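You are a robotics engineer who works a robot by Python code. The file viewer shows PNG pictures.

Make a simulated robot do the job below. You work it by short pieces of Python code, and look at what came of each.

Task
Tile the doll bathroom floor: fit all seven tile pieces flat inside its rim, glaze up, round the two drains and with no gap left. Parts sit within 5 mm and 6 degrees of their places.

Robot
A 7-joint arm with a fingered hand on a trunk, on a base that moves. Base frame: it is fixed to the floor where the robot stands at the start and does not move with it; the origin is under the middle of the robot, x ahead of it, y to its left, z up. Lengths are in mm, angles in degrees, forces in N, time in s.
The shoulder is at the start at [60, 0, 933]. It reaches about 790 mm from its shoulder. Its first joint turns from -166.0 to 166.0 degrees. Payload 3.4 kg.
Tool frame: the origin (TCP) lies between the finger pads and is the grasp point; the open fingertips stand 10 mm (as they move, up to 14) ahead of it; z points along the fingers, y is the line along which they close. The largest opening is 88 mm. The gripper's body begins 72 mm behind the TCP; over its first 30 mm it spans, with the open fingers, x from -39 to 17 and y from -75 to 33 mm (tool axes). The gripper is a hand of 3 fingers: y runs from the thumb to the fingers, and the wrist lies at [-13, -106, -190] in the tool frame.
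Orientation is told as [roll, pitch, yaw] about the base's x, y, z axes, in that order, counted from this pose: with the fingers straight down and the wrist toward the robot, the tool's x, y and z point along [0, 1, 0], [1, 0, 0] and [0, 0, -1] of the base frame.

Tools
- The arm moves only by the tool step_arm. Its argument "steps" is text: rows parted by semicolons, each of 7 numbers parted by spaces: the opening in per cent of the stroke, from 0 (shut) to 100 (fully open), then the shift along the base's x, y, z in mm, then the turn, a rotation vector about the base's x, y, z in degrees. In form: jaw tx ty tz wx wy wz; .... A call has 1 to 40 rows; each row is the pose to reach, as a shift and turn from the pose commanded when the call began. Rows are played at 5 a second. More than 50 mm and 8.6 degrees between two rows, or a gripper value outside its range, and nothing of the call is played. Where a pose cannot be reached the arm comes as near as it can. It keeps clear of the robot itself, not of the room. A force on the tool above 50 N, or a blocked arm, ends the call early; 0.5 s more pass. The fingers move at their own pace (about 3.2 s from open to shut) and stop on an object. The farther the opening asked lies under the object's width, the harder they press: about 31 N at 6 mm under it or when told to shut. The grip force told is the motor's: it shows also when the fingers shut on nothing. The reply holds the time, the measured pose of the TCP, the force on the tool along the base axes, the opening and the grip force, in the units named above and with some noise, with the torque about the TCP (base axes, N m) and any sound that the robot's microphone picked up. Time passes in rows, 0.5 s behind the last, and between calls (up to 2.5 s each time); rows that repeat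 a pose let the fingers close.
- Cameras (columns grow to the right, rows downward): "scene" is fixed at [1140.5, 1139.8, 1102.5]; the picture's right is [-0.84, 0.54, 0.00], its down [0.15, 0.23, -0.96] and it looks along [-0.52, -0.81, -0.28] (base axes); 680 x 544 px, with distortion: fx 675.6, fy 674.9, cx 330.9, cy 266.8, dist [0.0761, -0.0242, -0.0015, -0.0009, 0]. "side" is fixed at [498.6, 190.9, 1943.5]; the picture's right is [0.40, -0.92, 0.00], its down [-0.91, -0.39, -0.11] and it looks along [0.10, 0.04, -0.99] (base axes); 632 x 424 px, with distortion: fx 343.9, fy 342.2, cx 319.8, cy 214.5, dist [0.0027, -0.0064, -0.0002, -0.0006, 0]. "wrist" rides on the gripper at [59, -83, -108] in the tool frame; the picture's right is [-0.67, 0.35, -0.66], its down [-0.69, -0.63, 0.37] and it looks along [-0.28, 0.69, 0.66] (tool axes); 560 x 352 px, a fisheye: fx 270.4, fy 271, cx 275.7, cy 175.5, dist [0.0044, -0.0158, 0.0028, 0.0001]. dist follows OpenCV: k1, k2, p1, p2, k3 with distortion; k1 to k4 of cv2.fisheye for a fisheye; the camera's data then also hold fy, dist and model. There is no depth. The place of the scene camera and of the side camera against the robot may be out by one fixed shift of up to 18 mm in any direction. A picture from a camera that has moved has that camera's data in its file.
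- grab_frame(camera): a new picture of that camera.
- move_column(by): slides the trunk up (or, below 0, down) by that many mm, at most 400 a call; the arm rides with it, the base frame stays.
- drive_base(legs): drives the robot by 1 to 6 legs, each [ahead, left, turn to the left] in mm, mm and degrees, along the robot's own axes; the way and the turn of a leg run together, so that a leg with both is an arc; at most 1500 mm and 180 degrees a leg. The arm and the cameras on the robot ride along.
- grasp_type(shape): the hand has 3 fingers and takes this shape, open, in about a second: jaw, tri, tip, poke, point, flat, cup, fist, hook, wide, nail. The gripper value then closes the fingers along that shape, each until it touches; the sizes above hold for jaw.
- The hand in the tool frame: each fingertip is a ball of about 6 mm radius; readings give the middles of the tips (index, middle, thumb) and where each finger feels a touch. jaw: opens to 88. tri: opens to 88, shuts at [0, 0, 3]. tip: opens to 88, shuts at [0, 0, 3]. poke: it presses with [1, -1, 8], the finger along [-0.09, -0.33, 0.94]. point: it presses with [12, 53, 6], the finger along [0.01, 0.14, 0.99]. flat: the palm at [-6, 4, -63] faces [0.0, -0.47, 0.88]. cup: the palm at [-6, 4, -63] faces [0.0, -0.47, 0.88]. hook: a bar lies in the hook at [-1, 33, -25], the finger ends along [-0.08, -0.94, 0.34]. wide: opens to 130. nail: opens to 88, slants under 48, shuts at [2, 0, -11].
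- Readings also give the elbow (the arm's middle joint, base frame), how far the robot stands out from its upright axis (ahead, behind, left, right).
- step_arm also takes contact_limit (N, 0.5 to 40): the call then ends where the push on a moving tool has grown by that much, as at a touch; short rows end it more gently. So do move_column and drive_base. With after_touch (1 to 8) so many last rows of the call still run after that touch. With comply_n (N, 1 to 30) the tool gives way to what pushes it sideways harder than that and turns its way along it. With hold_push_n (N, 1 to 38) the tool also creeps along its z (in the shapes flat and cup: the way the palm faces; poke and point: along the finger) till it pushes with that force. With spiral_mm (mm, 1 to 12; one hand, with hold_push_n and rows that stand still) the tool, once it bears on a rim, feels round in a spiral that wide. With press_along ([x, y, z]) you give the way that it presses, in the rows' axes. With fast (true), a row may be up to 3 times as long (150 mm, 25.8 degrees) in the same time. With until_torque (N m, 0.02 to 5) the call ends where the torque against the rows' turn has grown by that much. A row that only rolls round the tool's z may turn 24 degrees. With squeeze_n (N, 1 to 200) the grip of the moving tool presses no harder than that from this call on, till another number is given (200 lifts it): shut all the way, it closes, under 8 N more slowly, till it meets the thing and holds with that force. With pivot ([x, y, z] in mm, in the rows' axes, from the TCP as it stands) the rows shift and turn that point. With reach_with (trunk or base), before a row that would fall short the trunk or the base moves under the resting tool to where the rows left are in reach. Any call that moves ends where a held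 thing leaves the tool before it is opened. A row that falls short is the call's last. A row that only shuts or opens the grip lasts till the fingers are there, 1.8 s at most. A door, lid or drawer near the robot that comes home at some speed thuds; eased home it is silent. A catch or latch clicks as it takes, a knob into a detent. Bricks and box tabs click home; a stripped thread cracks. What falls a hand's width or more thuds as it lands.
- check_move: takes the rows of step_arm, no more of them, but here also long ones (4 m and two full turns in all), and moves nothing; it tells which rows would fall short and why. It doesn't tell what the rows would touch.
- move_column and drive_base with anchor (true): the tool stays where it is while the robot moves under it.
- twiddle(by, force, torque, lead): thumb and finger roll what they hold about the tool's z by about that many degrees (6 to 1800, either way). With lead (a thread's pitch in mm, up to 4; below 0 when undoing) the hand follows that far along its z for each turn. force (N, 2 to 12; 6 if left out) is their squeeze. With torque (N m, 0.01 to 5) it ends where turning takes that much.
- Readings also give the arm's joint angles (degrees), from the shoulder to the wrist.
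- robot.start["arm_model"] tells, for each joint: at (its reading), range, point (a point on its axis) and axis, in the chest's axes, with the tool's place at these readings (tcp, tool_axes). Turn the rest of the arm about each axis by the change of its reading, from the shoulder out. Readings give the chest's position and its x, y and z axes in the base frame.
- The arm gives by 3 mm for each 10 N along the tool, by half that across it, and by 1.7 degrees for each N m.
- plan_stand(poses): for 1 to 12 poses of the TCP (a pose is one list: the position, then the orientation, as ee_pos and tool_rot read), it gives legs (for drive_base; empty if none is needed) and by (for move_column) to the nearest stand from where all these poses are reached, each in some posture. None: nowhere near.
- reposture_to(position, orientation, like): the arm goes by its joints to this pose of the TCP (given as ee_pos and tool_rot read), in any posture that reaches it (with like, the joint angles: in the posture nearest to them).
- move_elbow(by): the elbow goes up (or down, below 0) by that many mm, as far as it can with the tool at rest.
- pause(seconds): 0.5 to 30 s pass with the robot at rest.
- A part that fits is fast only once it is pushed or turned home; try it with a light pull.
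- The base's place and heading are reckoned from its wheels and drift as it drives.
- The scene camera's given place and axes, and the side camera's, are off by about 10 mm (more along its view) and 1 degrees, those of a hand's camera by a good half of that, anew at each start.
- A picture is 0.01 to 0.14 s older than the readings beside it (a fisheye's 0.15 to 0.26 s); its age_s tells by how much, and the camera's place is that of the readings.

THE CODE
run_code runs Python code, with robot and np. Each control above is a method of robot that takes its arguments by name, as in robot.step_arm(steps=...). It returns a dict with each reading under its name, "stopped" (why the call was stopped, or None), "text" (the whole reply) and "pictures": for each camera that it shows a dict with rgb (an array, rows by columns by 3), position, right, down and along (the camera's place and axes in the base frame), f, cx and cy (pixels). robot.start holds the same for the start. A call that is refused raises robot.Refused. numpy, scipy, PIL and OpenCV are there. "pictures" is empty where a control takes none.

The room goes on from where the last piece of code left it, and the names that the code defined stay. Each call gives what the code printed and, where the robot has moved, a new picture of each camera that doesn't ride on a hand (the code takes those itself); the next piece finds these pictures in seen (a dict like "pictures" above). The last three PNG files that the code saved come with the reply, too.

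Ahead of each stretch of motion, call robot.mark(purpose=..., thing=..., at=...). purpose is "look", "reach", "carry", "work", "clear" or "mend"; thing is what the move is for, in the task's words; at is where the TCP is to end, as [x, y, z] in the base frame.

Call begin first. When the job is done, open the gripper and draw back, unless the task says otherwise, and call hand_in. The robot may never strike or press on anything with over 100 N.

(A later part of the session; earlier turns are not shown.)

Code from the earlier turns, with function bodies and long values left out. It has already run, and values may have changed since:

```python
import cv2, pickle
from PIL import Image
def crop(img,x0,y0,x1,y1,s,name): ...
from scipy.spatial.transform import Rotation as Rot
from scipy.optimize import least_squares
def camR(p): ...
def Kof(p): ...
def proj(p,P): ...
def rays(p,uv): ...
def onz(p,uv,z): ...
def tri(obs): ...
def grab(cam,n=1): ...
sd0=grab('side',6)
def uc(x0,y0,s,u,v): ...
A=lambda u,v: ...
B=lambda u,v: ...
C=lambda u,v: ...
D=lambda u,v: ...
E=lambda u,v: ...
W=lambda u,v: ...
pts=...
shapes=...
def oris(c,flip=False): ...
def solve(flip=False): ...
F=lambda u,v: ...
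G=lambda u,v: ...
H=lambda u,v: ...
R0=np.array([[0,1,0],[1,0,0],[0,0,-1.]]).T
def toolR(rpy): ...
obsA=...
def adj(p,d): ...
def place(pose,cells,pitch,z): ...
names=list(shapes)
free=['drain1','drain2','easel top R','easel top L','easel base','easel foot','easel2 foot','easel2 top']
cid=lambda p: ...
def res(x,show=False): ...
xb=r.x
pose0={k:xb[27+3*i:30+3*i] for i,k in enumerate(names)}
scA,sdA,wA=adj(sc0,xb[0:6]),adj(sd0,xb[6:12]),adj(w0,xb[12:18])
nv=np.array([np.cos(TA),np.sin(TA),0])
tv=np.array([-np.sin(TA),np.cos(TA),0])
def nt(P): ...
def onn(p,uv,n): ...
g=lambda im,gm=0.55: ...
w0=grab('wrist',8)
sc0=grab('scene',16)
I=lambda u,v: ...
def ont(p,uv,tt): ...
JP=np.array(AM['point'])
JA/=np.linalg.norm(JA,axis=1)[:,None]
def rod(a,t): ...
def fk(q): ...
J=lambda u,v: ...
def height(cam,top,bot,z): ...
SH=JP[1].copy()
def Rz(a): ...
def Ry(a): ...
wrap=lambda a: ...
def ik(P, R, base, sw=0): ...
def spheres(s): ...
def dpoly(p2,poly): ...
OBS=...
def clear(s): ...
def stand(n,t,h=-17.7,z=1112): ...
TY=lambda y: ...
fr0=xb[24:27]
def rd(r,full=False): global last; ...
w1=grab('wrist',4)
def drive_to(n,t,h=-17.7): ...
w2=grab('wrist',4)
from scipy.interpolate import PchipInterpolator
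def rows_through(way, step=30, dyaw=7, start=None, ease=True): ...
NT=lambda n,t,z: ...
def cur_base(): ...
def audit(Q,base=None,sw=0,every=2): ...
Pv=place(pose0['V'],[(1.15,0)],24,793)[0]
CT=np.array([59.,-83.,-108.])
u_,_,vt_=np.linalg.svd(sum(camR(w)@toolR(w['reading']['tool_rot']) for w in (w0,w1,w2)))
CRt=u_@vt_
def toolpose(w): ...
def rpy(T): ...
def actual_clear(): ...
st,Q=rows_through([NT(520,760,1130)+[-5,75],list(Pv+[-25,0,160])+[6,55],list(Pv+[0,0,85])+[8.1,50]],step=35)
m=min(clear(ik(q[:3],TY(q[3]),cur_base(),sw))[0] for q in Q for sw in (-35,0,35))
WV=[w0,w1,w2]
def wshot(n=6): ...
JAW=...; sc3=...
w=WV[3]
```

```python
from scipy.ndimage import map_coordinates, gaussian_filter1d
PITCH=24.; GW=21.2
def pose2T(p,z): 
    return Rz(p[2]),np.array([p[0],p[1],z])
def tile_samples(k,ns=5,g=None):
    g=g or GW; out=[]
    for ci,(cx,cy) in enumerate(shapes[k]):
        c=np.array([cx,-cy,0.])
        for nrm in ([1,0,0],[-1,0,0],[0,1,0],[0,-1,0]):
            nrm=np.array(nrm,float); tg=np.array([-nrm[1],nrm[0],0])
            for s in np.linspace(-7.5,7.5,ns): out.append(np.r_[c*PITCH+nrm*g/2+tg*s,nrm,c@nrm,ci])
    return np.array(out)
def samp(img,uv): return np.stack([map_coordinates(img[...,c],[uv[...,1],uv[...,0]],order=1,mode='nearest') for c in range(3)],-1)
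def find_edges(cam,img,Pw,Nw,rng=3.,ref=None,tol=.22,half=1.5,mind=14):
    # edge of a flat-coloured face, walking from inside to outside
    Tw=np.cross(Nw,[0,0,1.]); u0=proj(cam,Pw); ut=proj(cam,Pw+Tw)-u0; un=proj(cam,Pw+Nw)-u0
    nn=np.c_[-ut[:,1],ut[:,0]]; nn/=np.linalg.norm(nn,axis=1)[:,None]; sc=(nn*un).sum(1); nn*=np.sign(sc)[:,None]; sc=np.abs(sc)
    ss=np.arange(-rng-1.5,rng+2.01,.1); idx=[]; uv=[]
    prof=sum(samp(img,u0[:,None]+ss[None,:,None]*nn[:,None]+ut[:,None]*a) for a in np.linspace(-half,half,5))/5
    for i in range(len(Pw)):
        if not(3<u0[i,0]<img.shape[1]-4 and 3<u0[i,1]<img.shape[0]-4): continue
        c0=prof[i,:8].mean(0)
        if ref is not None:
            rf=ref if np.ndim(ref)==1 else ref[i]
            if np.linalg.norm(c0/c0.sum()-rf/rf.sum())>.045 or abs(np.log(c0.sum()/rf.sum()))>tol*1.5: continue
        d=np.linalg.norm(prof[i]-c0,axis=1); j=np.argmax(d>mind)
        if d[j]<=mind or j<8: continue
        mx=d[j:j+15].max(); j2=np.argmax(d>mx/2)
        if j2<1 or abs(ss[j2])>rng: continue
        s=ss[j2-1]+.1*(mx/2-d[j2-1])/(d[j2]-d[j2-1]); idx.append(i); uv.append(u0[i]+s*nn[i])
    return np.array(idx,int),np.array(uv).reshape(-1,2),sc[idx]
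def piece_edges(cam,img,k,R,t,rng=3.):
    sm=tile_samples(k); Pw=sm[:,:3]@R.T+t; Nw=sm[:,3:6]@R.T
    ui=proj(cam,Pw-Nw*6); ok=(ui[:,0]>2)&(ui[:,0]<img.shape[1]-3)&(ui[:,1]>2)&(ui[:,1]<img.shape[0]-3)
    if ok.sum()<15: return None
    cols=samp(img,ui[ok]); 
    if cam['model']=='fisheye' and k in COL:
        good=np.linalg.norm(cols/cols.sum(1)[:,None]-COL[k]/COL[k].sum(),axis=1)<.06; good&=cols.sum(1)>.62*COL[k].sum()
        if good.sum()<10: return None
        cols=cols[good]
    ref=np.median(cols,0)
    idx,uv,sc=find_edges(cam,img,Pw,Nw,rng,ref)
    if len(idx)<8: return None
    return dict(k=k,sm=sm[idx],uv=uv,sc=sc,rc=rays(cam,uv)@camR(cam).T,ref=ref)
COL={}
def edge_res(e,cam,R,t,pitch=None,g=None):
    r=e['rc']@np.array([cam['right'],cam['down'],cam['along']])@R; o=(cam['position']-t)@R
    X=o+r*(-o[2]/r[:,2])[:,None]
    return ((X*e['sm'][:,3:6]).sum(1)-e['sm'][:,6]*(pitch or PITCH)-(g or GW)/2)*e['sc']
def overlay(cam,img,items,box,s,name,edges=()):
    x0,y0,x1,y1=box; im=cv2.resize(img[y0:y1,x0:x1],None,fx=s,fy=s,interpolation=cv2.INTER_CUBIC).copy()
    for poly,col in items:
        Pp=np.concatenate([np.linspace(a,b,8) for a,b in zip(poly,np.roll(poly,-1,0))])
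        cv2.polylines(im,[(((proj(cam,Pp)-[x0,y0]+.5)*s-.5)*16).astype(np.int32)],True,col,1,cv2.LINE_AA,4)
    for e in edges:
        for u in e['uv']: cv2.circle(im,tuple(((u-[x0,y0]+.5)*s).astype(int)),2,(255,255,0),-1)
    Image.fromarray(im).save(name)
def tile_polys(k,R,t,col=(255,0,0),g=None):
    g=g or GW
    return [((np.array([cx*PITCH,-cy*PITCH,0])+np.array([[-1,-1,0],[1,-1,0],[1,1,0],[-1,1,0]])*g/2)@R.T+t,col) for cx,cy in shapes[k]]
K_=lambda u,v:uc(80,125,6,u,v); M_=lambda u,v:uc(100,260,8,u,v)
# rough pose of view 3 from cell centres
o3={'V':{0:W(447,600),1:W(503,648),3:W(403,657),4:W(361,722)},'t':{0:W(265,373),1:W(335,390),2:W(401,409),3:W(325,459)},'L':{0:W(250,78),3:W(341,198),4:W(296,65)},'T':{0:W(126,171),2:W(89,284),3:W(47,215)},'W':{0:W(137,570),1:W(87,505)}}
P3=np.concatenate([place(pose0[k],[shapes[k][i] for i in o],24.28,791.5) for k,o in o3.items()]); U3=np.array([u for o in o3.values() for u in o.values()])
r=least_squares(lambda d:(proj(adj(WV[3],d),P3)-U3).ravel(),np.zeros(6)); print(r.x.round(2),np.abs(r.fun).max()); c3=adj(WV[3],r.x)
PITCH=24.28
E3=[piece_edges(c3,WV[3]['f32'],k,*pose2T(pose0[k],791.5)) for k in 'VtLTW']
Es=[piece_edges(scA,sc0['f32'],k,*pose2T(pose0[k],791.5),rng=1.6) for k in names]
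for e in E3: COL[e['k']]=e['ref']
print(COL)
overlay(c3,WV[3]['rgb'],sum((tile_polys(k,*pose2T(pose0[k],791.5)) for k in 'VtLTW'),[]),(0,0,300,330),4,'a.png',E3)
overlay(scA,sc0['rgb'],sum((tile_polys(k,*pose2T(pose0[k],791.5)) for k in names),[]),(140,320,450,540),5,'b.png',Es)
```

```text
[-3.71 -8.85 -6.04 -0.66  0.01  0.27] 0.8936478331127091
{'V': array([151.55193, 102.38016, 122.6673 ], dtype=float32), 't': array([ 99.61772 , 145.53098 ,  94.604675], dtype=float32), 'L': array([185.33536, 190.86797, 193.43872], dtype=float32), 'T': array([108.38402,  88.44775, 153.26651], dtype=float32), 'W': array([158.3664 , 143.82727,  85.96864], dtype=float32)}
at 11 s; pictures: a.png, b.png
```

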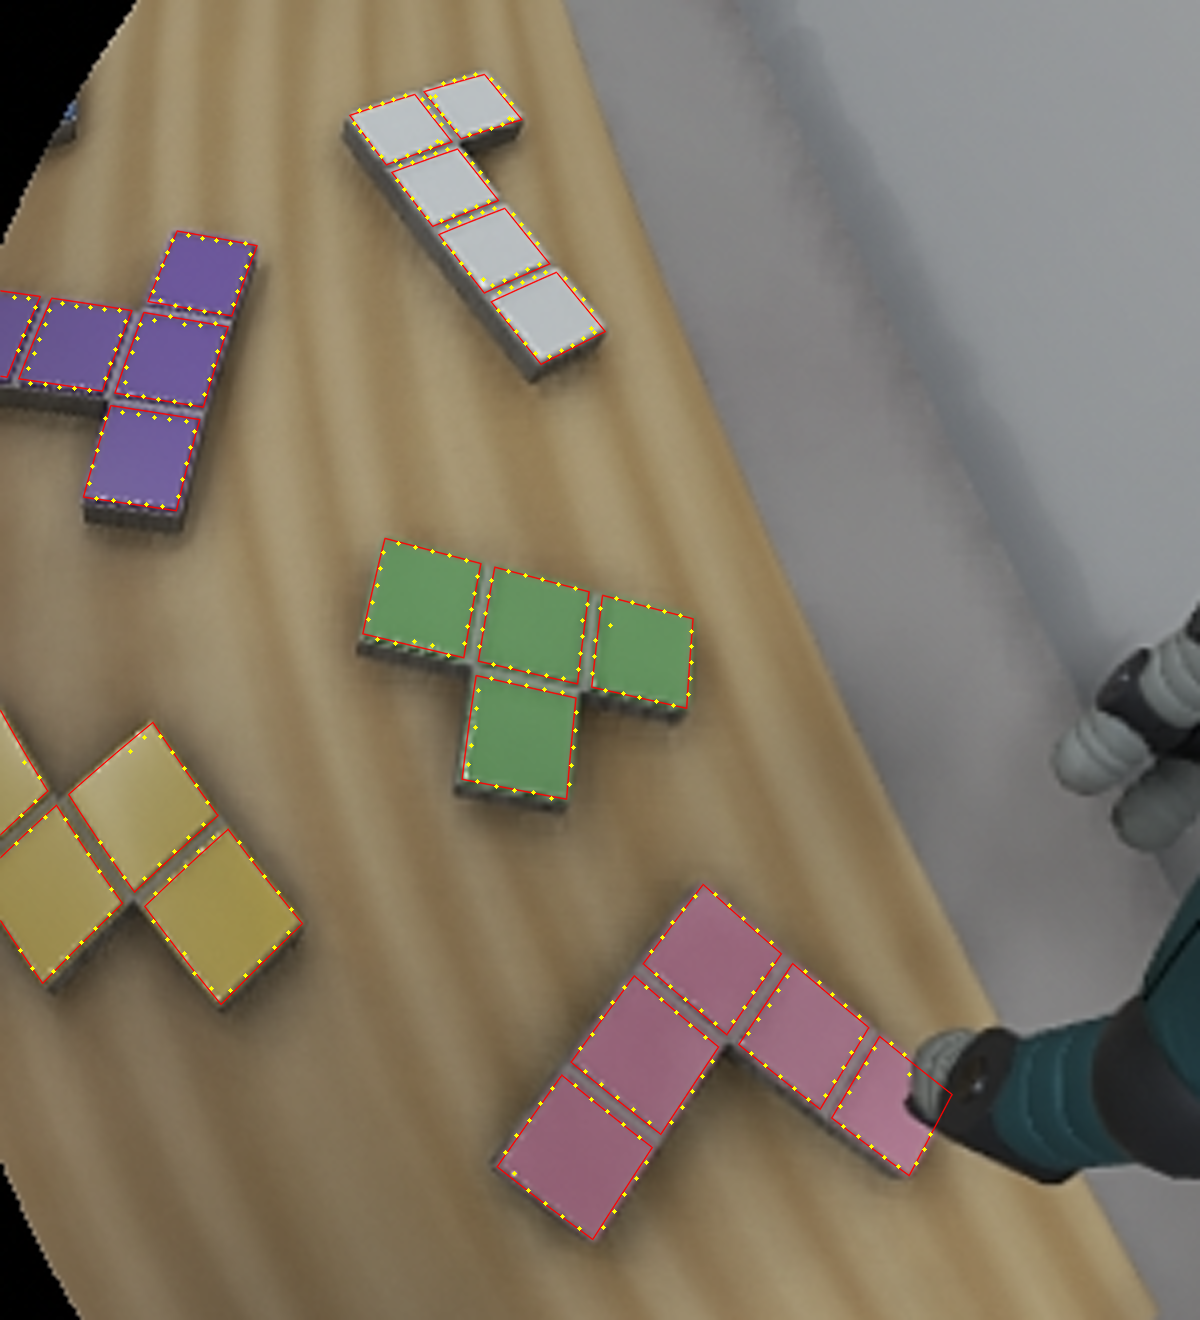

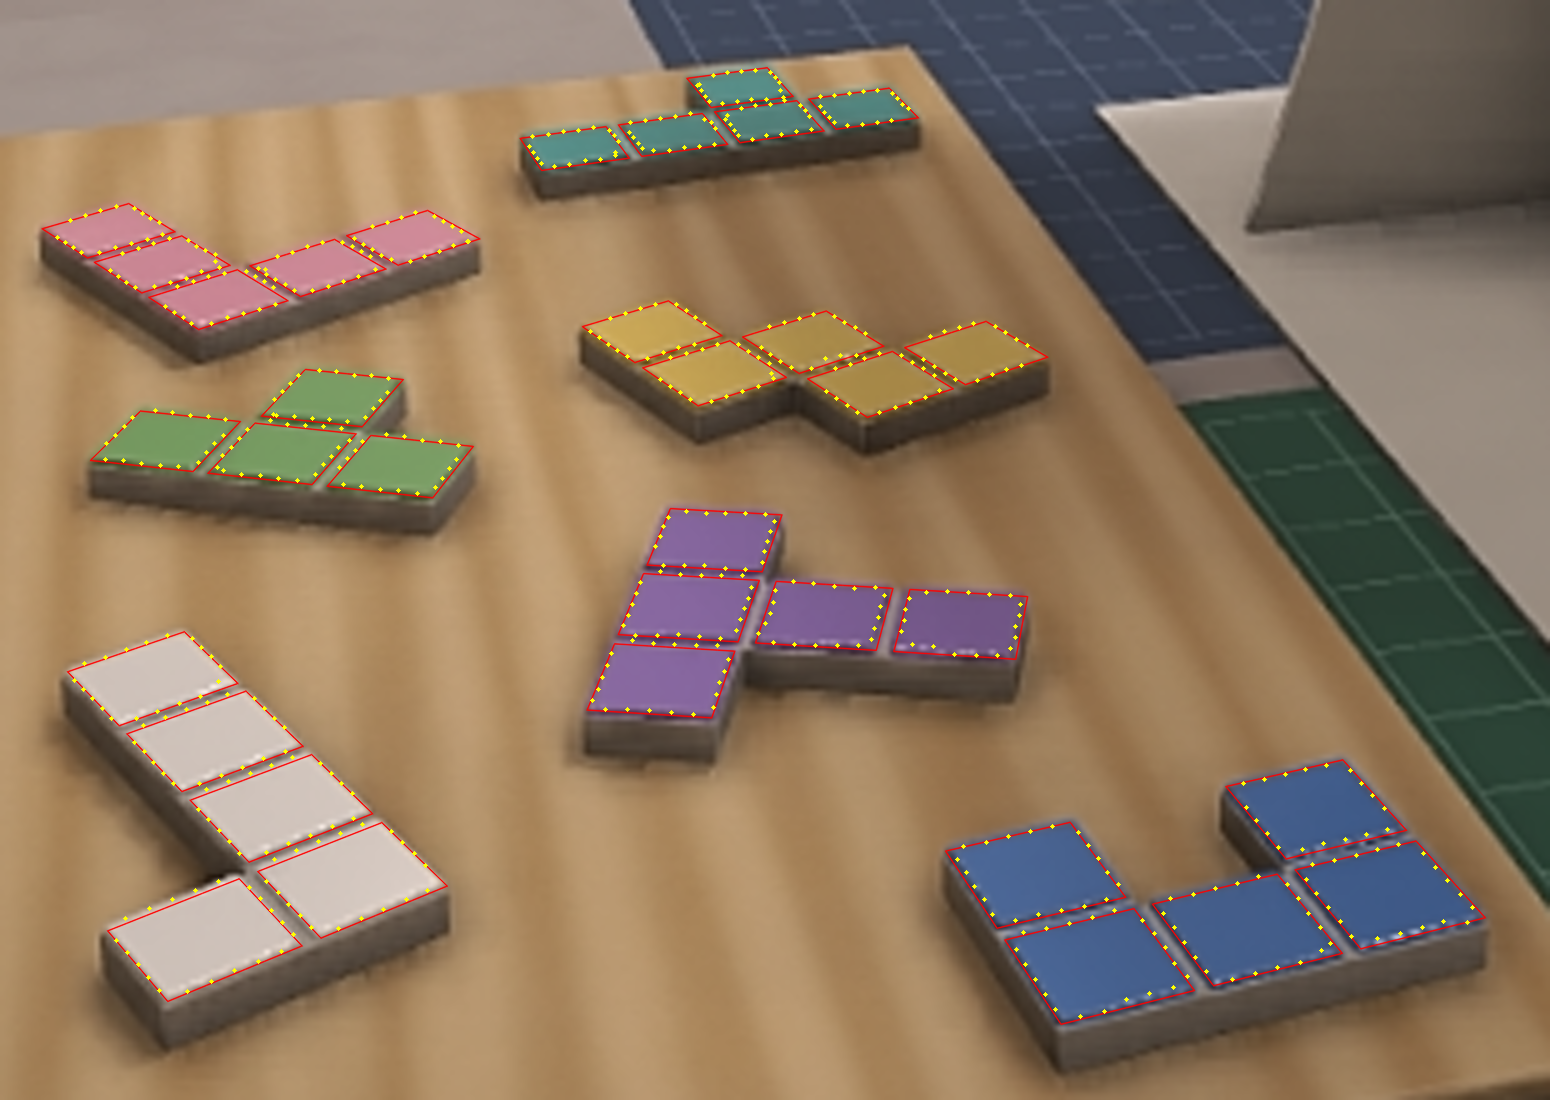

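```python
def tool_meas(w):
    p,T=toolpose(w); rdg=w['reading']; T2=toolR(rdg['tool_rot']); u,_,vt=np.linalg.svd(T*1.5+T2)
    return (p+np.array(rdg['ee_pos']))/2,u@vt
def mkcam(w,p,T,he):
    c={k:w[k] for k in('f','fy','cx','cy','dist','model')}; c['position']=p+T@(CT+he[:3]); R=Rot.from_rotvec(np.radians(he[3:])).as_matrix()@CRt@T.T
    c['right'],c['down'],c['along']=R; return c
def wpose(i,V):
    p,T=WV[i].setdefault('tm',tool_meas(WV[i])); d=V[f'v{i}']; p=p+d[:3]; T=Rot.from_rotvec(np.radians(d[3:])).as_matrix()@T
    s=STAND[i]
    if s: o=V[f's{s}']; c=np.array(WV[STAND.index(s)]['reading']['chest position']); p=c+Rz(o[2])@(p-c)+[o[0],o[1],0]; T=Rz(o[2])@T
    return p,T
PAR={}  # name: [value, prior mean, prior sigma]
def par(n,v,s=None,m=None):
    v=np.atleast_1d(np.array(v,float)); PAR[n]=[v,np.zeros_like(v) if m is None else np.atleast_1d(np.array(m,float)),None if s is None else np.broadcast_to(np.array(s,float),v.shape)]
par('sc',xb[0:6],[12]*3+[.8]*3); par('sd',xb[6:12],[12]*3+[.8]*3); par('he',np.zeros(6),[5]*3+[.6]*3)
par('pitch',24.2); par('g',21.2); par('zt',791.5); par('zr',797.3); par('half',88); par('fr',fr0)
for k in names: par('p'+k,pose0[k])
STAND=[0,0,1,1]; par('s1',np.zeros(3),[15,15,1.])
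for i in range(4): par(f'v{i}',np.zeros(6),[.5]*3+[.05]*3)
PO=[]  # (cam id, point spec, uv, sigma)
for n in ['board R','board B','board L','mat corner','mat corner2']+free:
    par('X'+n,tri(pts[n])[0])
    for p,uv in pts[n]: PO.append(('sc' if p['f']>600 else 'sd' if p['f']>300 else 0,('X',n),uv,.6))
for n,uv in {'board R':W(650,252),'board B':W(523,292),'mat corner':W(688,490),'mat corner2':W(502,642),'easel top R':W(583,104),'easel base':W(476,266),'easel foot':W(331,313),'easel2 foot':W(712,482)}.items(): PO.append((1,('X',n),uv,.6))
for n,uv in {'board R':W(698,492),'easel top L':W(221,157),'easel foot':W(461,843),'mat corner':W(803,756),'easel2 foot':W(818,729),'drain1':W(866,829)}.items(): PO.append((2,('X',n),uv,.6))
for n,c in zip(['rim top','rim right','rim bot','rim left'],[(-1,-1),(1,-1),(1,1),(-1,1)]):
    for p,uv in pts[n]: PO.append(('sc' if p['f']>600 else 'sd',('rim',c),uv,.4))
PO+=[(0,('rim',(1,1)),W(862,757),.8),(1,('rim',(1,1)),W(720,766),.8),(1,('rim',(-1,1)),W(634,629),.8)]
for k in names:
    for c,u in zip(shapes[k],obsA[k]): PO.append(('sd',('cell',k,c),A(*u),.35))
for c,u in zip([(0,0),(3,0),(1,1)],[F(522,558),F(683,532),F(637,622)]): PO.append((0,('cell','Y',c),u,.6))
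for k,c,u in [('L',(0,0),W(453,304)),('L',(3,0),W(513,338)),('t',(1,0),W(549,405)),('t',(1,1),W(559,424)),('V',(0,0),W(602,449)),('V',(0,2),W(599,488))]: PO.append((2,('cell',k,c),u,.7))
for j,u in enumerate([G(540,478),G(505,478),G(691,472)]): PO.append(('sc',('tip',0,j),u,.8))
PO+=[('sc',('tip',3,0),M_(347,422),.4),('sc',('tip',3,2),M_(720,311),.4),(3,('tip',3,0),K_(1150,392),.5),(3,('tip',3,1),K_(1241,478),.5),(0,('tip',0,2),uc(80,170,5,712,688),.7),(0,('tip',0,0),W(709,422),.8)]
EO=[('sc',e,.8) for e in Es]+[(3,e,.6) for e in E3]
XO=[]
def unpack(x,keys):
    V={k:v[0] for k,v in PAR.items()}; i=0
    for k in keys: n=len(V[k]); V[k]=x[i:i+n]; i+=n
    return V
def getcams(V):
    cams={'sc':adj(sc0,V['sc']),'sd':adj(sd0,V['sd'])}; tp={}
    for i in range(len(STAND)):
        if f'v{i}' in V: tp[i]=wpose(i,V); cams[i]=mkcam(WV[i],*tp[i],V['he'])
    return cams,tp
def bares(x,keys,show=False):
    V=unpack(x,keys); cams,tp=getcams(V); r=[(V[k]-PAR[k][1])/PAR[k][2] for k in keys if PAR[k][2] is not None]
    grp={}
    for c,sp,uv,s in PO:
        if sp[0]=='X': P=V['X'+sp[1]]
        elif sp[0]=='rim': P=V['fr'][:2].tolist()+[V['zr'][0]]+Rz(V['fr'][2])@[sp[1][0],-sp[1][1],0]*V['half'][0]
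        elif sp[0]=='cell': p=V['p'+sp[1]]; P=[p[0],p[1],V['zt'][0]]+Rz(p[2])@[sp[2][0],-sp[2][1],0]*V['pitch'][0]
        else: P=tp[sp[1]][0]+tp[sp[1]][1]@WV[sp[1]]['reading']['fingertips'][sp[2]]
        grp.setdefault(c,[]).append((P,uv,s,sp))
    for c,L in grp.items():
        e=proj(cams[c],[l[0] for l in L])-[l[1] for l in L]; r.append((e/np.array([l[2] for l in L])[:,None]).ravel())
        if show:
            for l,ee in zip(L,e):
                if np.abs(ee).max()>1.5*l[2] or l[3][0]=='tip': print(c,l[3],ee.round(2))
    for c,e,s in EO:
        rr=edge_res(e,cams[c],*pose2T(V['p'+e['k']],V['zt'][0]),V['pitch'][0],V['g'][0]); r.append(rr/s)
        if show: print(c,e['k'],np.median(np.abs(rr)).round(2),end='; ')
    for f in XO: r.append(f(V,cams,tp))
    return np.concatenate(r)
def ba(show=('he','pitch','g','zt','zr','half','fr'),keys=None):
    keys=keys or list(PAR); r=least_squares(bares,np.concatenate([PAR[k][0] for k in keys]),args=(keys,),loss='soft_l1',f_scale=1.5,max_nfev=25,x_scale='jac',ftol=1e-5)
    V=unpack(r.x,keys); sg=unpack(np.sqrt(np.diag(np.linalg.pinv(r.jac.T@r.jac))),keys); bares(r.x,keys,True); print()
    for k in keys: PAR[k][0]=V[k]
    for k in show: print(k,V[k].round(2),'+-',sg[k].round(2))
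    return V
import time; t0=time.time()
V=ba(('he','pitch','g','zt','zr','half','fr','s1','pV','v3','Xboard R','Xdrain1','Xdrain2','Xeasel top R','Xeasel top L')); print(time.time()-t0)
cams,tp=getcams(V); print(tp[3][0],rpy(tp[3][1]))
```

```text
sc ('tip', 0, 0) [-1.12  1.43]
sc ('tip', 0, 1) [1.2  1.48]
sc ('tip', 0, 2) [-0.27 -0.26]
sc ('tip', 3, 0) [-0.56  0.68]
sc ('tip', 3, 2) [-0.43  0.18]
0 ('X', 'easel2 top') [-0.91  0.33]
0 ('tip', 0, 2) [ 0.37 -2.49]
0 ('tip', 0, 0) [0.21 0.43]
1 ('X', 'easel top R') [-1.08  0.37]
2 ('X', 'easel2 foot') [-0.02  1.26]
3 ('tip', 3, 0) [ 0.47 -0.14]
3 ('tip', 3, 1) [-0.32  0.6 ]
sc L 0.27; sc Y 0.21; sc U 0.26; sc T 0.35; sc t 0.15; sc W 0.19; sc V 0.14; 3 V 0.27; 3 t 0.31; 3 L 0.29; 3 T 0.21; 3 W 0.19; 
he [-1.77 -0.07 -7.87  0.05  0.61 -0.22] +- [0.41 0.52 0.49 0.11 0.09 0.14]
pitch [24.01] +- [0.08]
g [20.74] +- [0.08]
zt [795.09] +- [1.03]
zr [800.29] +- [1.18]
half [87.96] +- [0.39]
fr [ 501.32    6.48 -112.58] +- [1.51 1.61 0.29]
s1 [0.8  7.2  0.29] +- [1.91 2.47 0.16]
pV [904.23 494.52 277.95] +- [2.04 2.04 0.27]
v3 [ 0.31  0.36 -1.18  0.01  0.01  0.03] +- [0.54 0.56 0.88 0.05 0.05 0.05]
Xboard R [922.95 352.59 785.22] +- [2.08 2.27 1.38]
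Xdrain1 [569.43  16.31 803.64] +- [1.96 2.32 1.64]
Xdrain2 [476.25 -22.51 804.37] +- [2.05 2.48 1.77]
Xeasel top R [ 628.02  498.39 1043.61] +- [2.   1.73 1.08]
Xeasel top L [ 759.01  896.7  1044.53] +- [3.01 2.4  0.97]
3.357283353805542
[912.70793306 475.97987964 876.12271214] [-2.09424428e-01  9.91896214e-04  8.41026972e+00]
at 11 s; pictures: none, as the robot has not moved
```

```python
PITCH=24.; GW=20.75; par('pitch',24,.03,24)
def go(dP,dyaw=0,jaw=None,via=(),step=25,**kw):
    # relative move; via: list of relative (dx,dy,dz,dyaw,jaw)
    global JAW
    jaw=JAW if jaw is None else jaw
    st,Q=rows_through(list(via)+[list(dP)+[dyaw,jaw]],step=step,start=[0,0,0,0,JAW])
    r=rd(robot.step_arm(steps=st,**kw)); JAW=jaw; return r
R_,t_=pose2T(V['pV'],V['zt'][0]); tgt=t_+R_@[22.5,0,0]+[0,0,16]; dy=wrap(V['pV'][2]+90-rpy(tp[3][1])[2])
tgt+=tp[3][1]@[0,.8,0]
d=tgt-tp[3][0]; print(d,dy)
go(d,dy,40,via=[list(d*[.9,.9,.55])+[dy,43]],step=20)
print(actual_clear())
w=wshot(); STAND.append(1); sc4=grab('scene',8)
crop(w['rgb'],130,110,360,305,6,'a.png'); crop(sc4['rgb'],110,310,250,400,9,'b.png')
```

```text
[ -4.57549276  -3.62924229 -65.02881785] -0.46230130352410015
{'stopped': None, 'clock': 12.7, 'ee_pos': [905.9, 460.8, 813.8], 'tool_rot': [-0.3, -0.1, 7.5], 'contact_force': [0.1, 0.2, -0.1], 'torque': [0.01, 0.0, -0.02], 'grip_width': 35.6, 'grip_force': 0.0, 'fingertips': [[5.2, 23.0, 3.3], [-9.1, 24.8, 2.9], [-0.3, -24.0, 2.1]], 'joint angles': [-6.2, 64.7, 21.4, 73.4, -57.4, 11.7, 37.4], 'elbow': [560.3, 378.0, 1190.5], "joints allow a turn about the tool's z of": [70.0, -50.0], 'trunk travel left (down, up)': [-586.0, 4.0], 'robot x, y, heading': [258.5, 433.4, -18.1], 'chest position': [257.5, 436.4, 1111.4]}
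((74, 'wall', 27), np.float64(19.8), 500)
view 4 tcp [904.92 460.17 813.12] [-0.24  0.01  7.61]
at 13 s; pictures: scene, side, a.png, b.png
```

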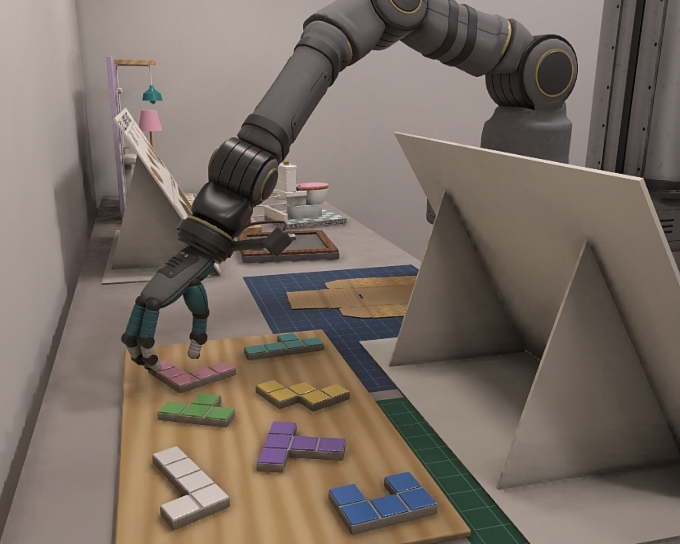

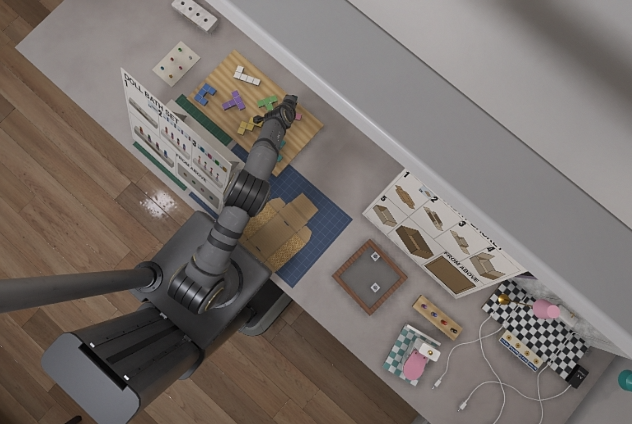

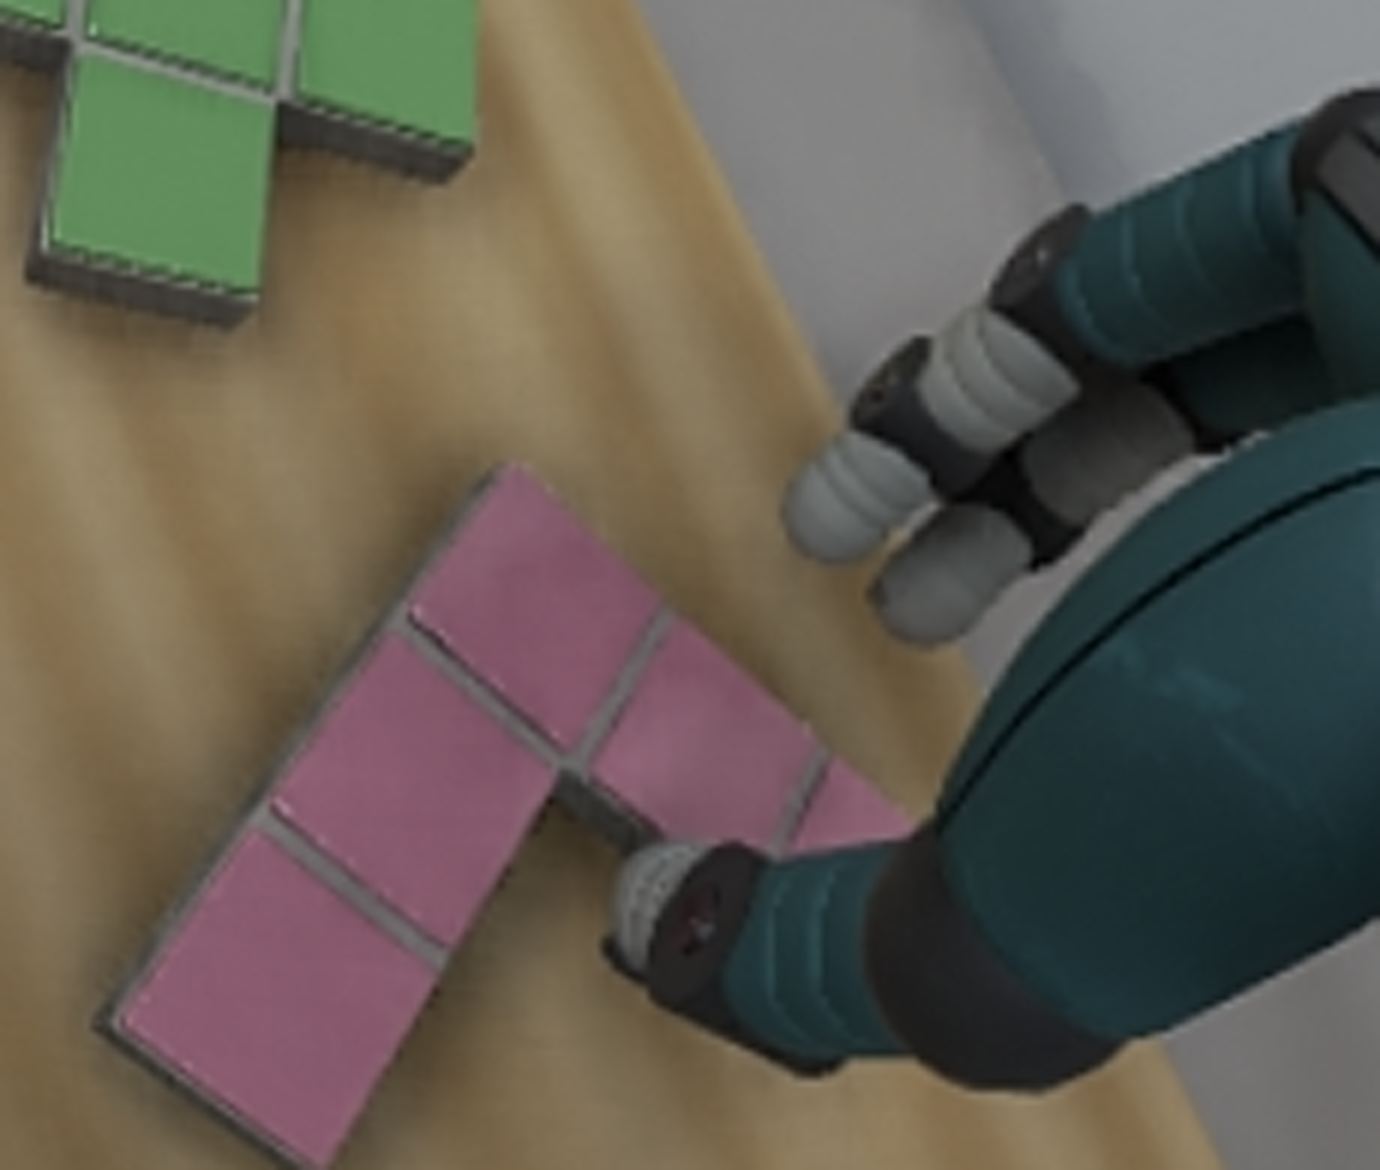

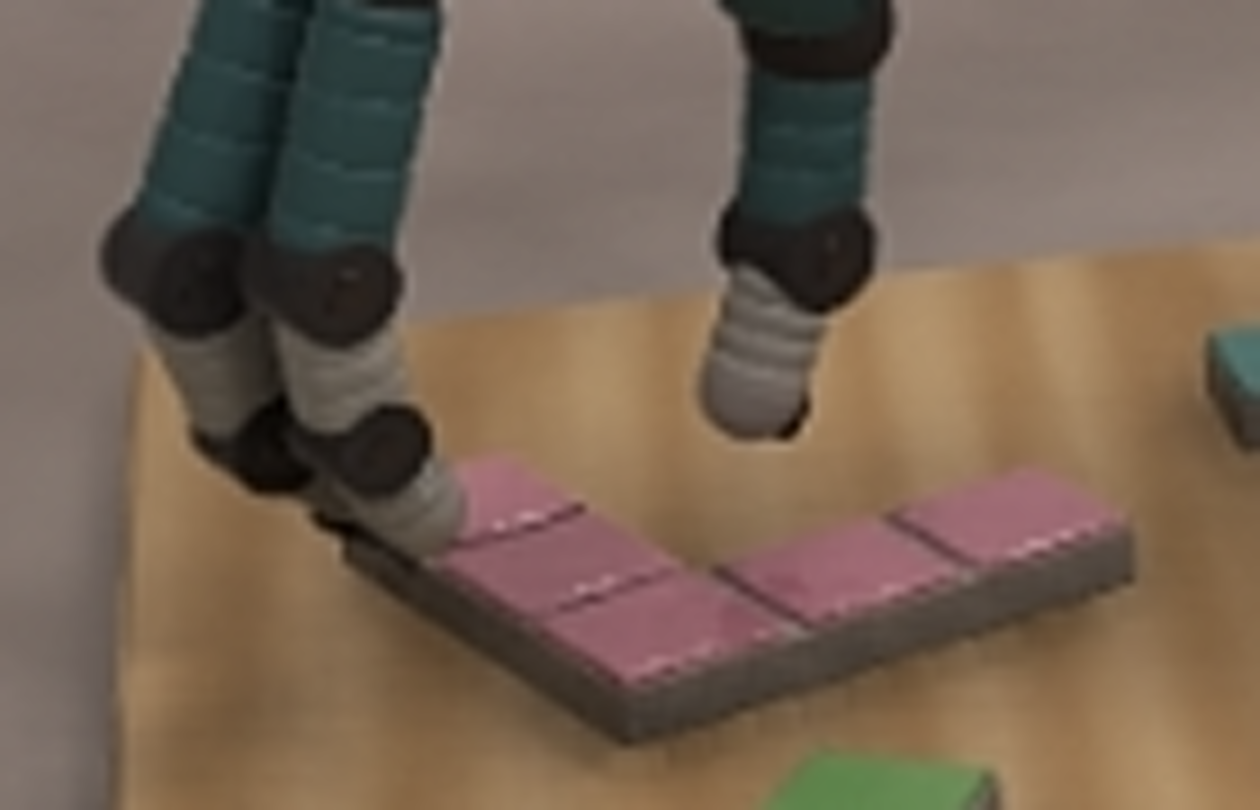

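```python
def locate_view(i,items,d0=np.zeros(6),rngs=(4,3,2),rs=.15):
    # refine tool pose of view i against pieces of known pose; items: (k,R,t)
    V={k:v[0] for k,v in PAR.items()}; p,T=wpose(i,V); d=np.array(d0,float)
    cam=lambda d:mkcam(WV[i],p+d[:3],Rot.from_rotvec(np.radians(d[3:])).as_matrix()@T,V['he'])
    for rng in rngs:
        Ed=[(piece_edges(cam(d),WV[i]['f32'],k,R,t,rng),R,t) for k,R,t in items]; Ed=[e for e in Ed if e[0]]
        r=least_squares(lambda d:np.concatenate([edge_res(e,cam(d),R,t)/.5 for e,R,t in Ed]+[d[3:5]/rs]),d,loss='soft_l1'); d=r.x
    return d,cam(d),[e[0] for e in Ed]
par('v4',np.zeros(6),[.5]*3+[.05]*3)
d,c4,E4=locate_view(4,[(k,*pose2T(V['p'+k],V['zt'][0])) for k in 'VtLTW']); print(d.round(2),[(e['k'],len(e['uv'])) for e in E4])
EO+=[(4,e,.6) for e in E4]
K4=lambda u,v:uc(130,110,6,u,v); M4=lambda u,v:uc(110,310,9,u,v)
PO=[o for o in PO if not(o[0]==0 and o[1]==('tip',0,2))]
PO+=[('sc',('tip',4,0),M4(420,508),.4),('sc',('tip',4,2),M4(755,385),.4),(4,('tip',4,0),K4(834,512),.5),(4,('tip',4,1),K4(928,596),.5)]
V=ba(('he','pitch','g','zt','zr','half','fr','s1','pV','v3','v4','Xboard R','Xboard L'))
cams,tp=getcams(V); print(tp[4][0],rpy(tp[4][1]),tp[4][0]-tp[3][0])
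R_,t_=pose2T(V['pV'],V['zt'][0]); print('tips in piece',((tp[4][0]+np.array(last['fingertips'])@tp[4][1].T-t_)@R_).round(2))
def outline(k,hw):
    cs=set(shapes[k]); segs={}
    for x,y in cs:
        for (dx,dy),a,b in [((0,-1),(-1,-1),(1,-1)),((1,0),(1,-1),(1,1)),((0,1),(1,1),(-1,1)),((-1,0),(-1,1),(-1,-1))]:
            if (x+dx,y+dy) not in cs: segs[(2*x+a[0],2*y+a[1])]=((2*x+b[0],2*y+b[1]),(dx,dy))
    a=next(iter(segs)); L=[]
    for i in range(len(segs)):
        b,n1=segs[a]; n2=segs[b][1]
        if n1!=n2: L.append(np.array(b)*12.-(np.array(n1)+n2)*(12-hw))
        a=b
    L=np.array(L); return np.c_[L[:,0],-L[:,1],np.zeros(len(L))]
def body_polys(k,R,t,hw=11.2,z0=-1,z1=-9): return [((outline(k,hw)+[0,0,z])@R.T+t,c) for z,c in((z0,(255,0,0)),(z1,(0,255,255)))]
overlay(cams['sc'],sc0['rgb'],sum((body_polys(k,*pose2T(V['p'+k],V['zt'][0])) for k in 'UT'),[]),(250,415,445,540),8,'a.png')
overlay(cams[4],WV[4]['rgb'],sum((body_polys(k,*pose2T(V['p'+k],V['zt'][0])) for k in 'VtWTL'),[]),(30,60,300,315),5,'b.png')
```

```text
[ 0.24  2.    0.07  0.05 -0.06  0.1 ] [('V', 83), ('t', 80), ('L', 33), ('T', 62), ('W', 30)]
sc ('tip', 0, 0) [-0.6   1.45]
sc ('tip', 0, 1) [1.67 1.49]
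sc ('tip', 0, 2) [ 0.   -0.26]
sc ('tip', 3, 0) [0.16 0.1 ]
sc ('tip', 3, 2) [ 0.01 -0.44]
sc ('tip', 4, 0) [0.21 0.25]
sc ('tip', 4, 2) [-0.37 -0.18]
0 ('X', 'easel2 top') [-0.93  0.33]
0 ('tip', 0, 0) [0.02 0.11]
1 ('X', 'easel top R') [-1.04  0.41]
2 ('X', 'easel2 foot') [-0.14  1.16]
3 ('tip', 3, 0) [ 0.37 -0.23]
3 ('tip', 3, 1) [-0.3   0.49]
4 ('tip', 4, 0) [-0.48  0.38]
4 ('tip', 4, 1) [ 0.7  -1.04]
sc L 0.23; sc Y 0.21; sc U 0.27; sc T 0.36; sc t 0.16; sc W 0.16; sc V 0.14; 3 V 0.28; 3 t 0.31; 3 L 0.26; 3 T 0.27; 3 W 0.18; 4 V 0.24; 4 t 0.24; 4 L 0.31; 4 T 0.15; 4 W 0.12; 
he [-1.47  0.75 -7.21  0.25  0.46 -0.49] +- [0.36 0.35 0.3  0.1  0.08 0.12]
pitch [24.] +- [0.03]
g [20.83] +- [0.05]
zt [794.91] +- [0.51]
zr [800.01] +- [0.83]
half [87.91] +- [0.35]
fr [ 499.47    4.32 -112.91] +- [1.35 1.34 0.28]
s1 [0.94 1.53 0.43] +- [1.6  2.18 0.15]
pV [904.66 489.53 277.86] +- [1.66 1.89 0.23]
v3 [ 0.03 -0.47 -0.82  0.    0.01 -0.02] +- [0.35 0.55 0.47 0.04 0.05 0.04]
v4 [-0.04  1.23  0.45  0.01 -0.02  0.02] +- [0.35 0.55 0.47 0.04 0.05 0.04]
Xboard R [922.68 347.62 785.06] +- [1.63 2.17 0.98]
Xboard L [823.01 831.89 786.51] +- [2.81 2.14 1.32]
[906.10342894 468.07343449 813.90886378] [-0.25192617 -0.05153291  8.01940546] [ -6.40013262  -2.90977297 -62.57275105]
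tips in piece [[ 16.2   21.49  15.7 ]
 [ 30.49  23.33  16.16]
 [ 21.83 -25.5   16.88]]
at 13 s; pictures: a.png, b.png
```

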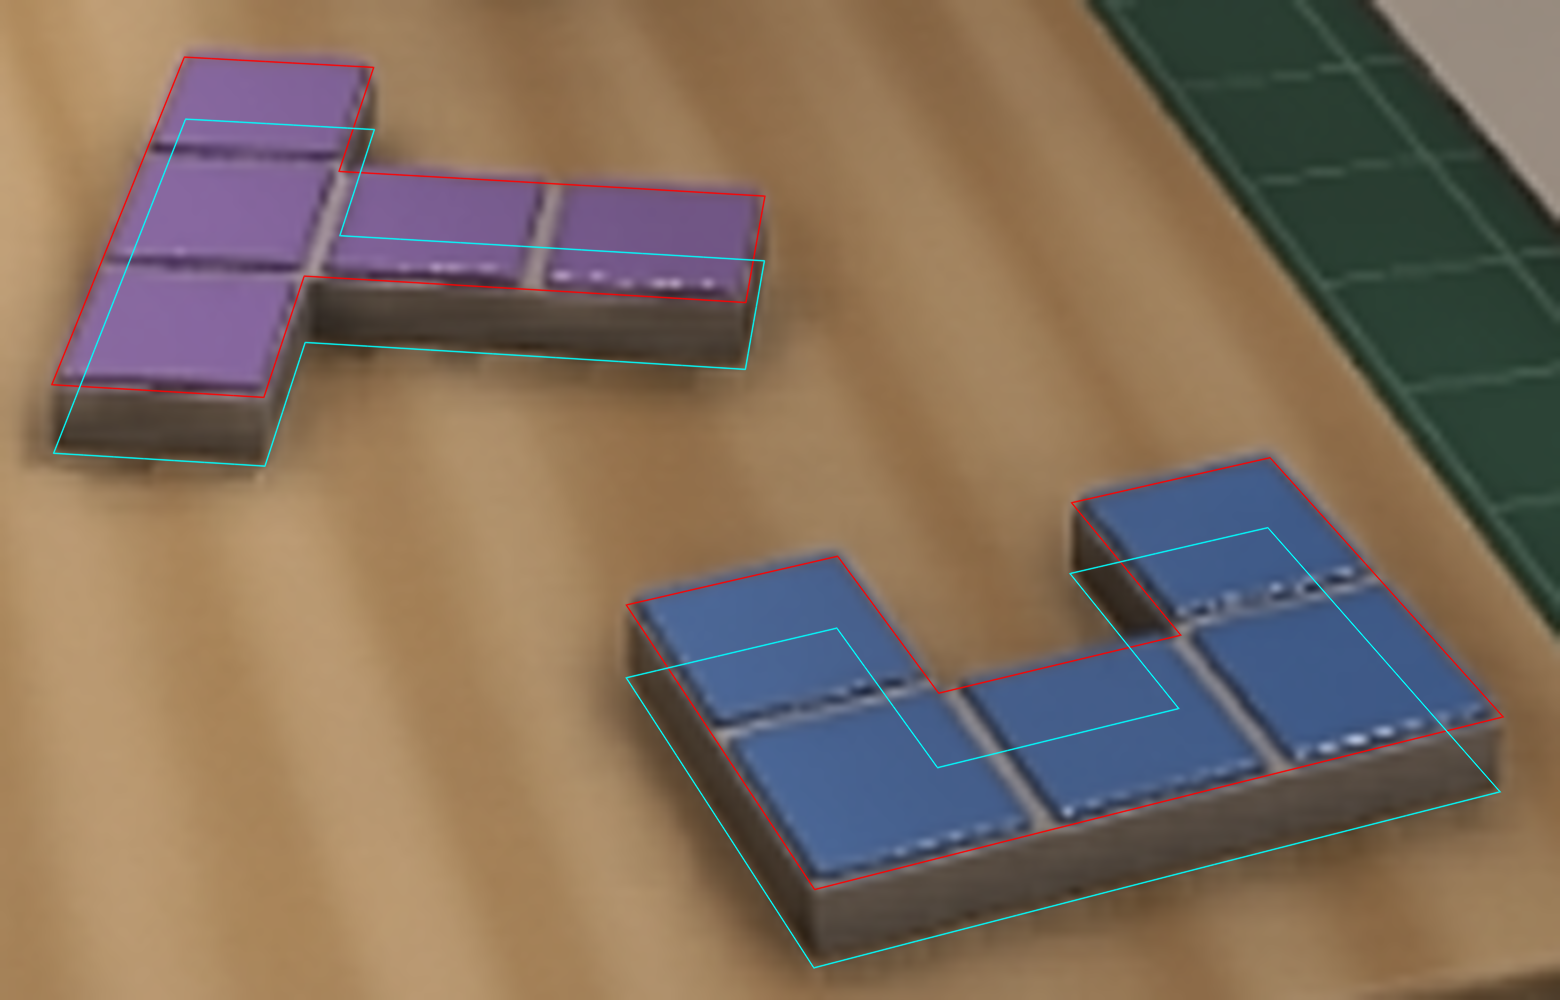

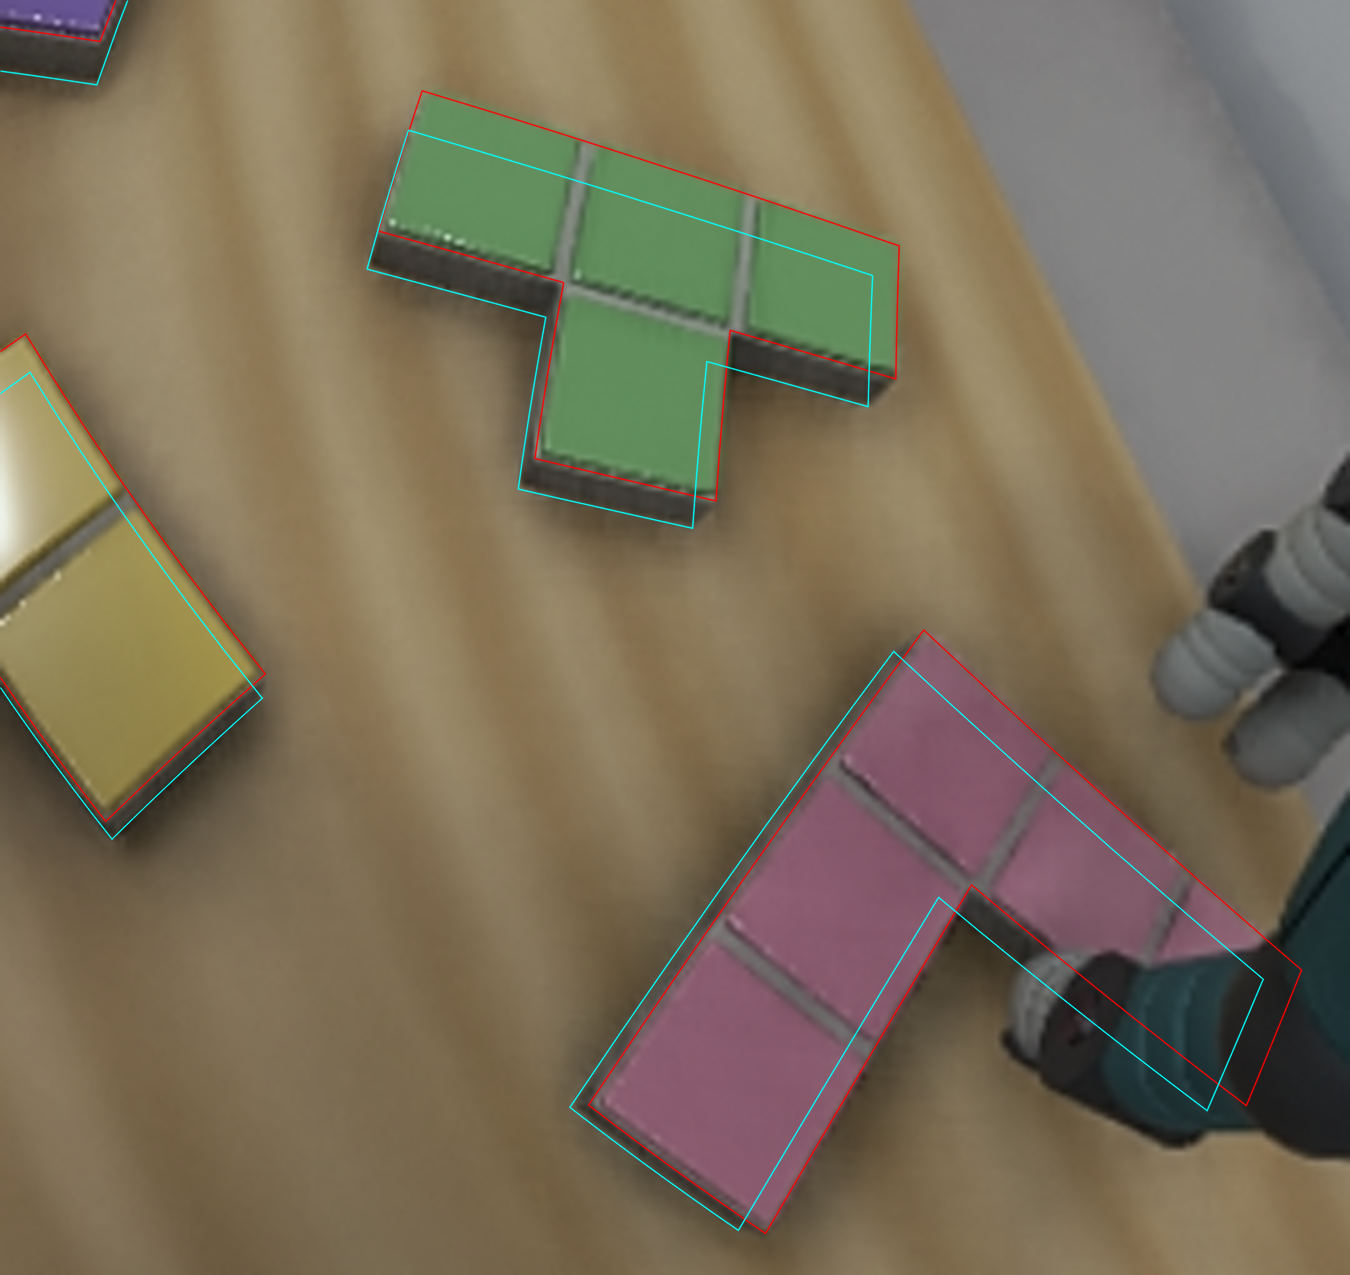

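```python
w=wshot(); STAND.append(1); par('v5',np.zeros(6),[.5]*3+[.05]*3)
d,c5,E5=locate_view(5,[(k,*pose2T(V['p'+k],V['zt'][0])) for k in 'VtLTW']); print(d.round(2),c5['position']-cams[4]['position'])
del PAR['v5']
print(np.abs(w['f32']-WV[4]['f32']).max(),np.abs(w['f32']-WV[4]['f32']).mean())
crop(np.clip(np.abs(w['f32']-WV[4]['f32'])*6,0,255).astype(np.uint8),0,0,560,352,2,'a.png')
print(robot.check_move(steps='40 0 0 0 0 0 0'))
```

```text
view 5 tcp [904.92 460.17 813.12] [-0.24  0.01  7.61]
[-0.04  1.22  0.46  0.02 -0.02  0.04] [-0.01219221 -0.04742221  0.0129129 ]
6.3333435 2.2364266
{'stopped': None, 'text': 'every row is in reach\nfingertips at the last pose, as now bent (base frame): [[928.0, 470.0, 810.0], [931.0, 456.0, 810.0], [882.0, 459.0, 811.0]]', 'every row is in reach': '', 'fingertips at the last pose, as now bent (base frame)': [[928.0, 470.0, 810.0], [931.0, 456.0, 810.0], [882.0, 459.0, 811.0]], 'pictures': {}}
at 13 s; pictures: scene, side, a.png
```

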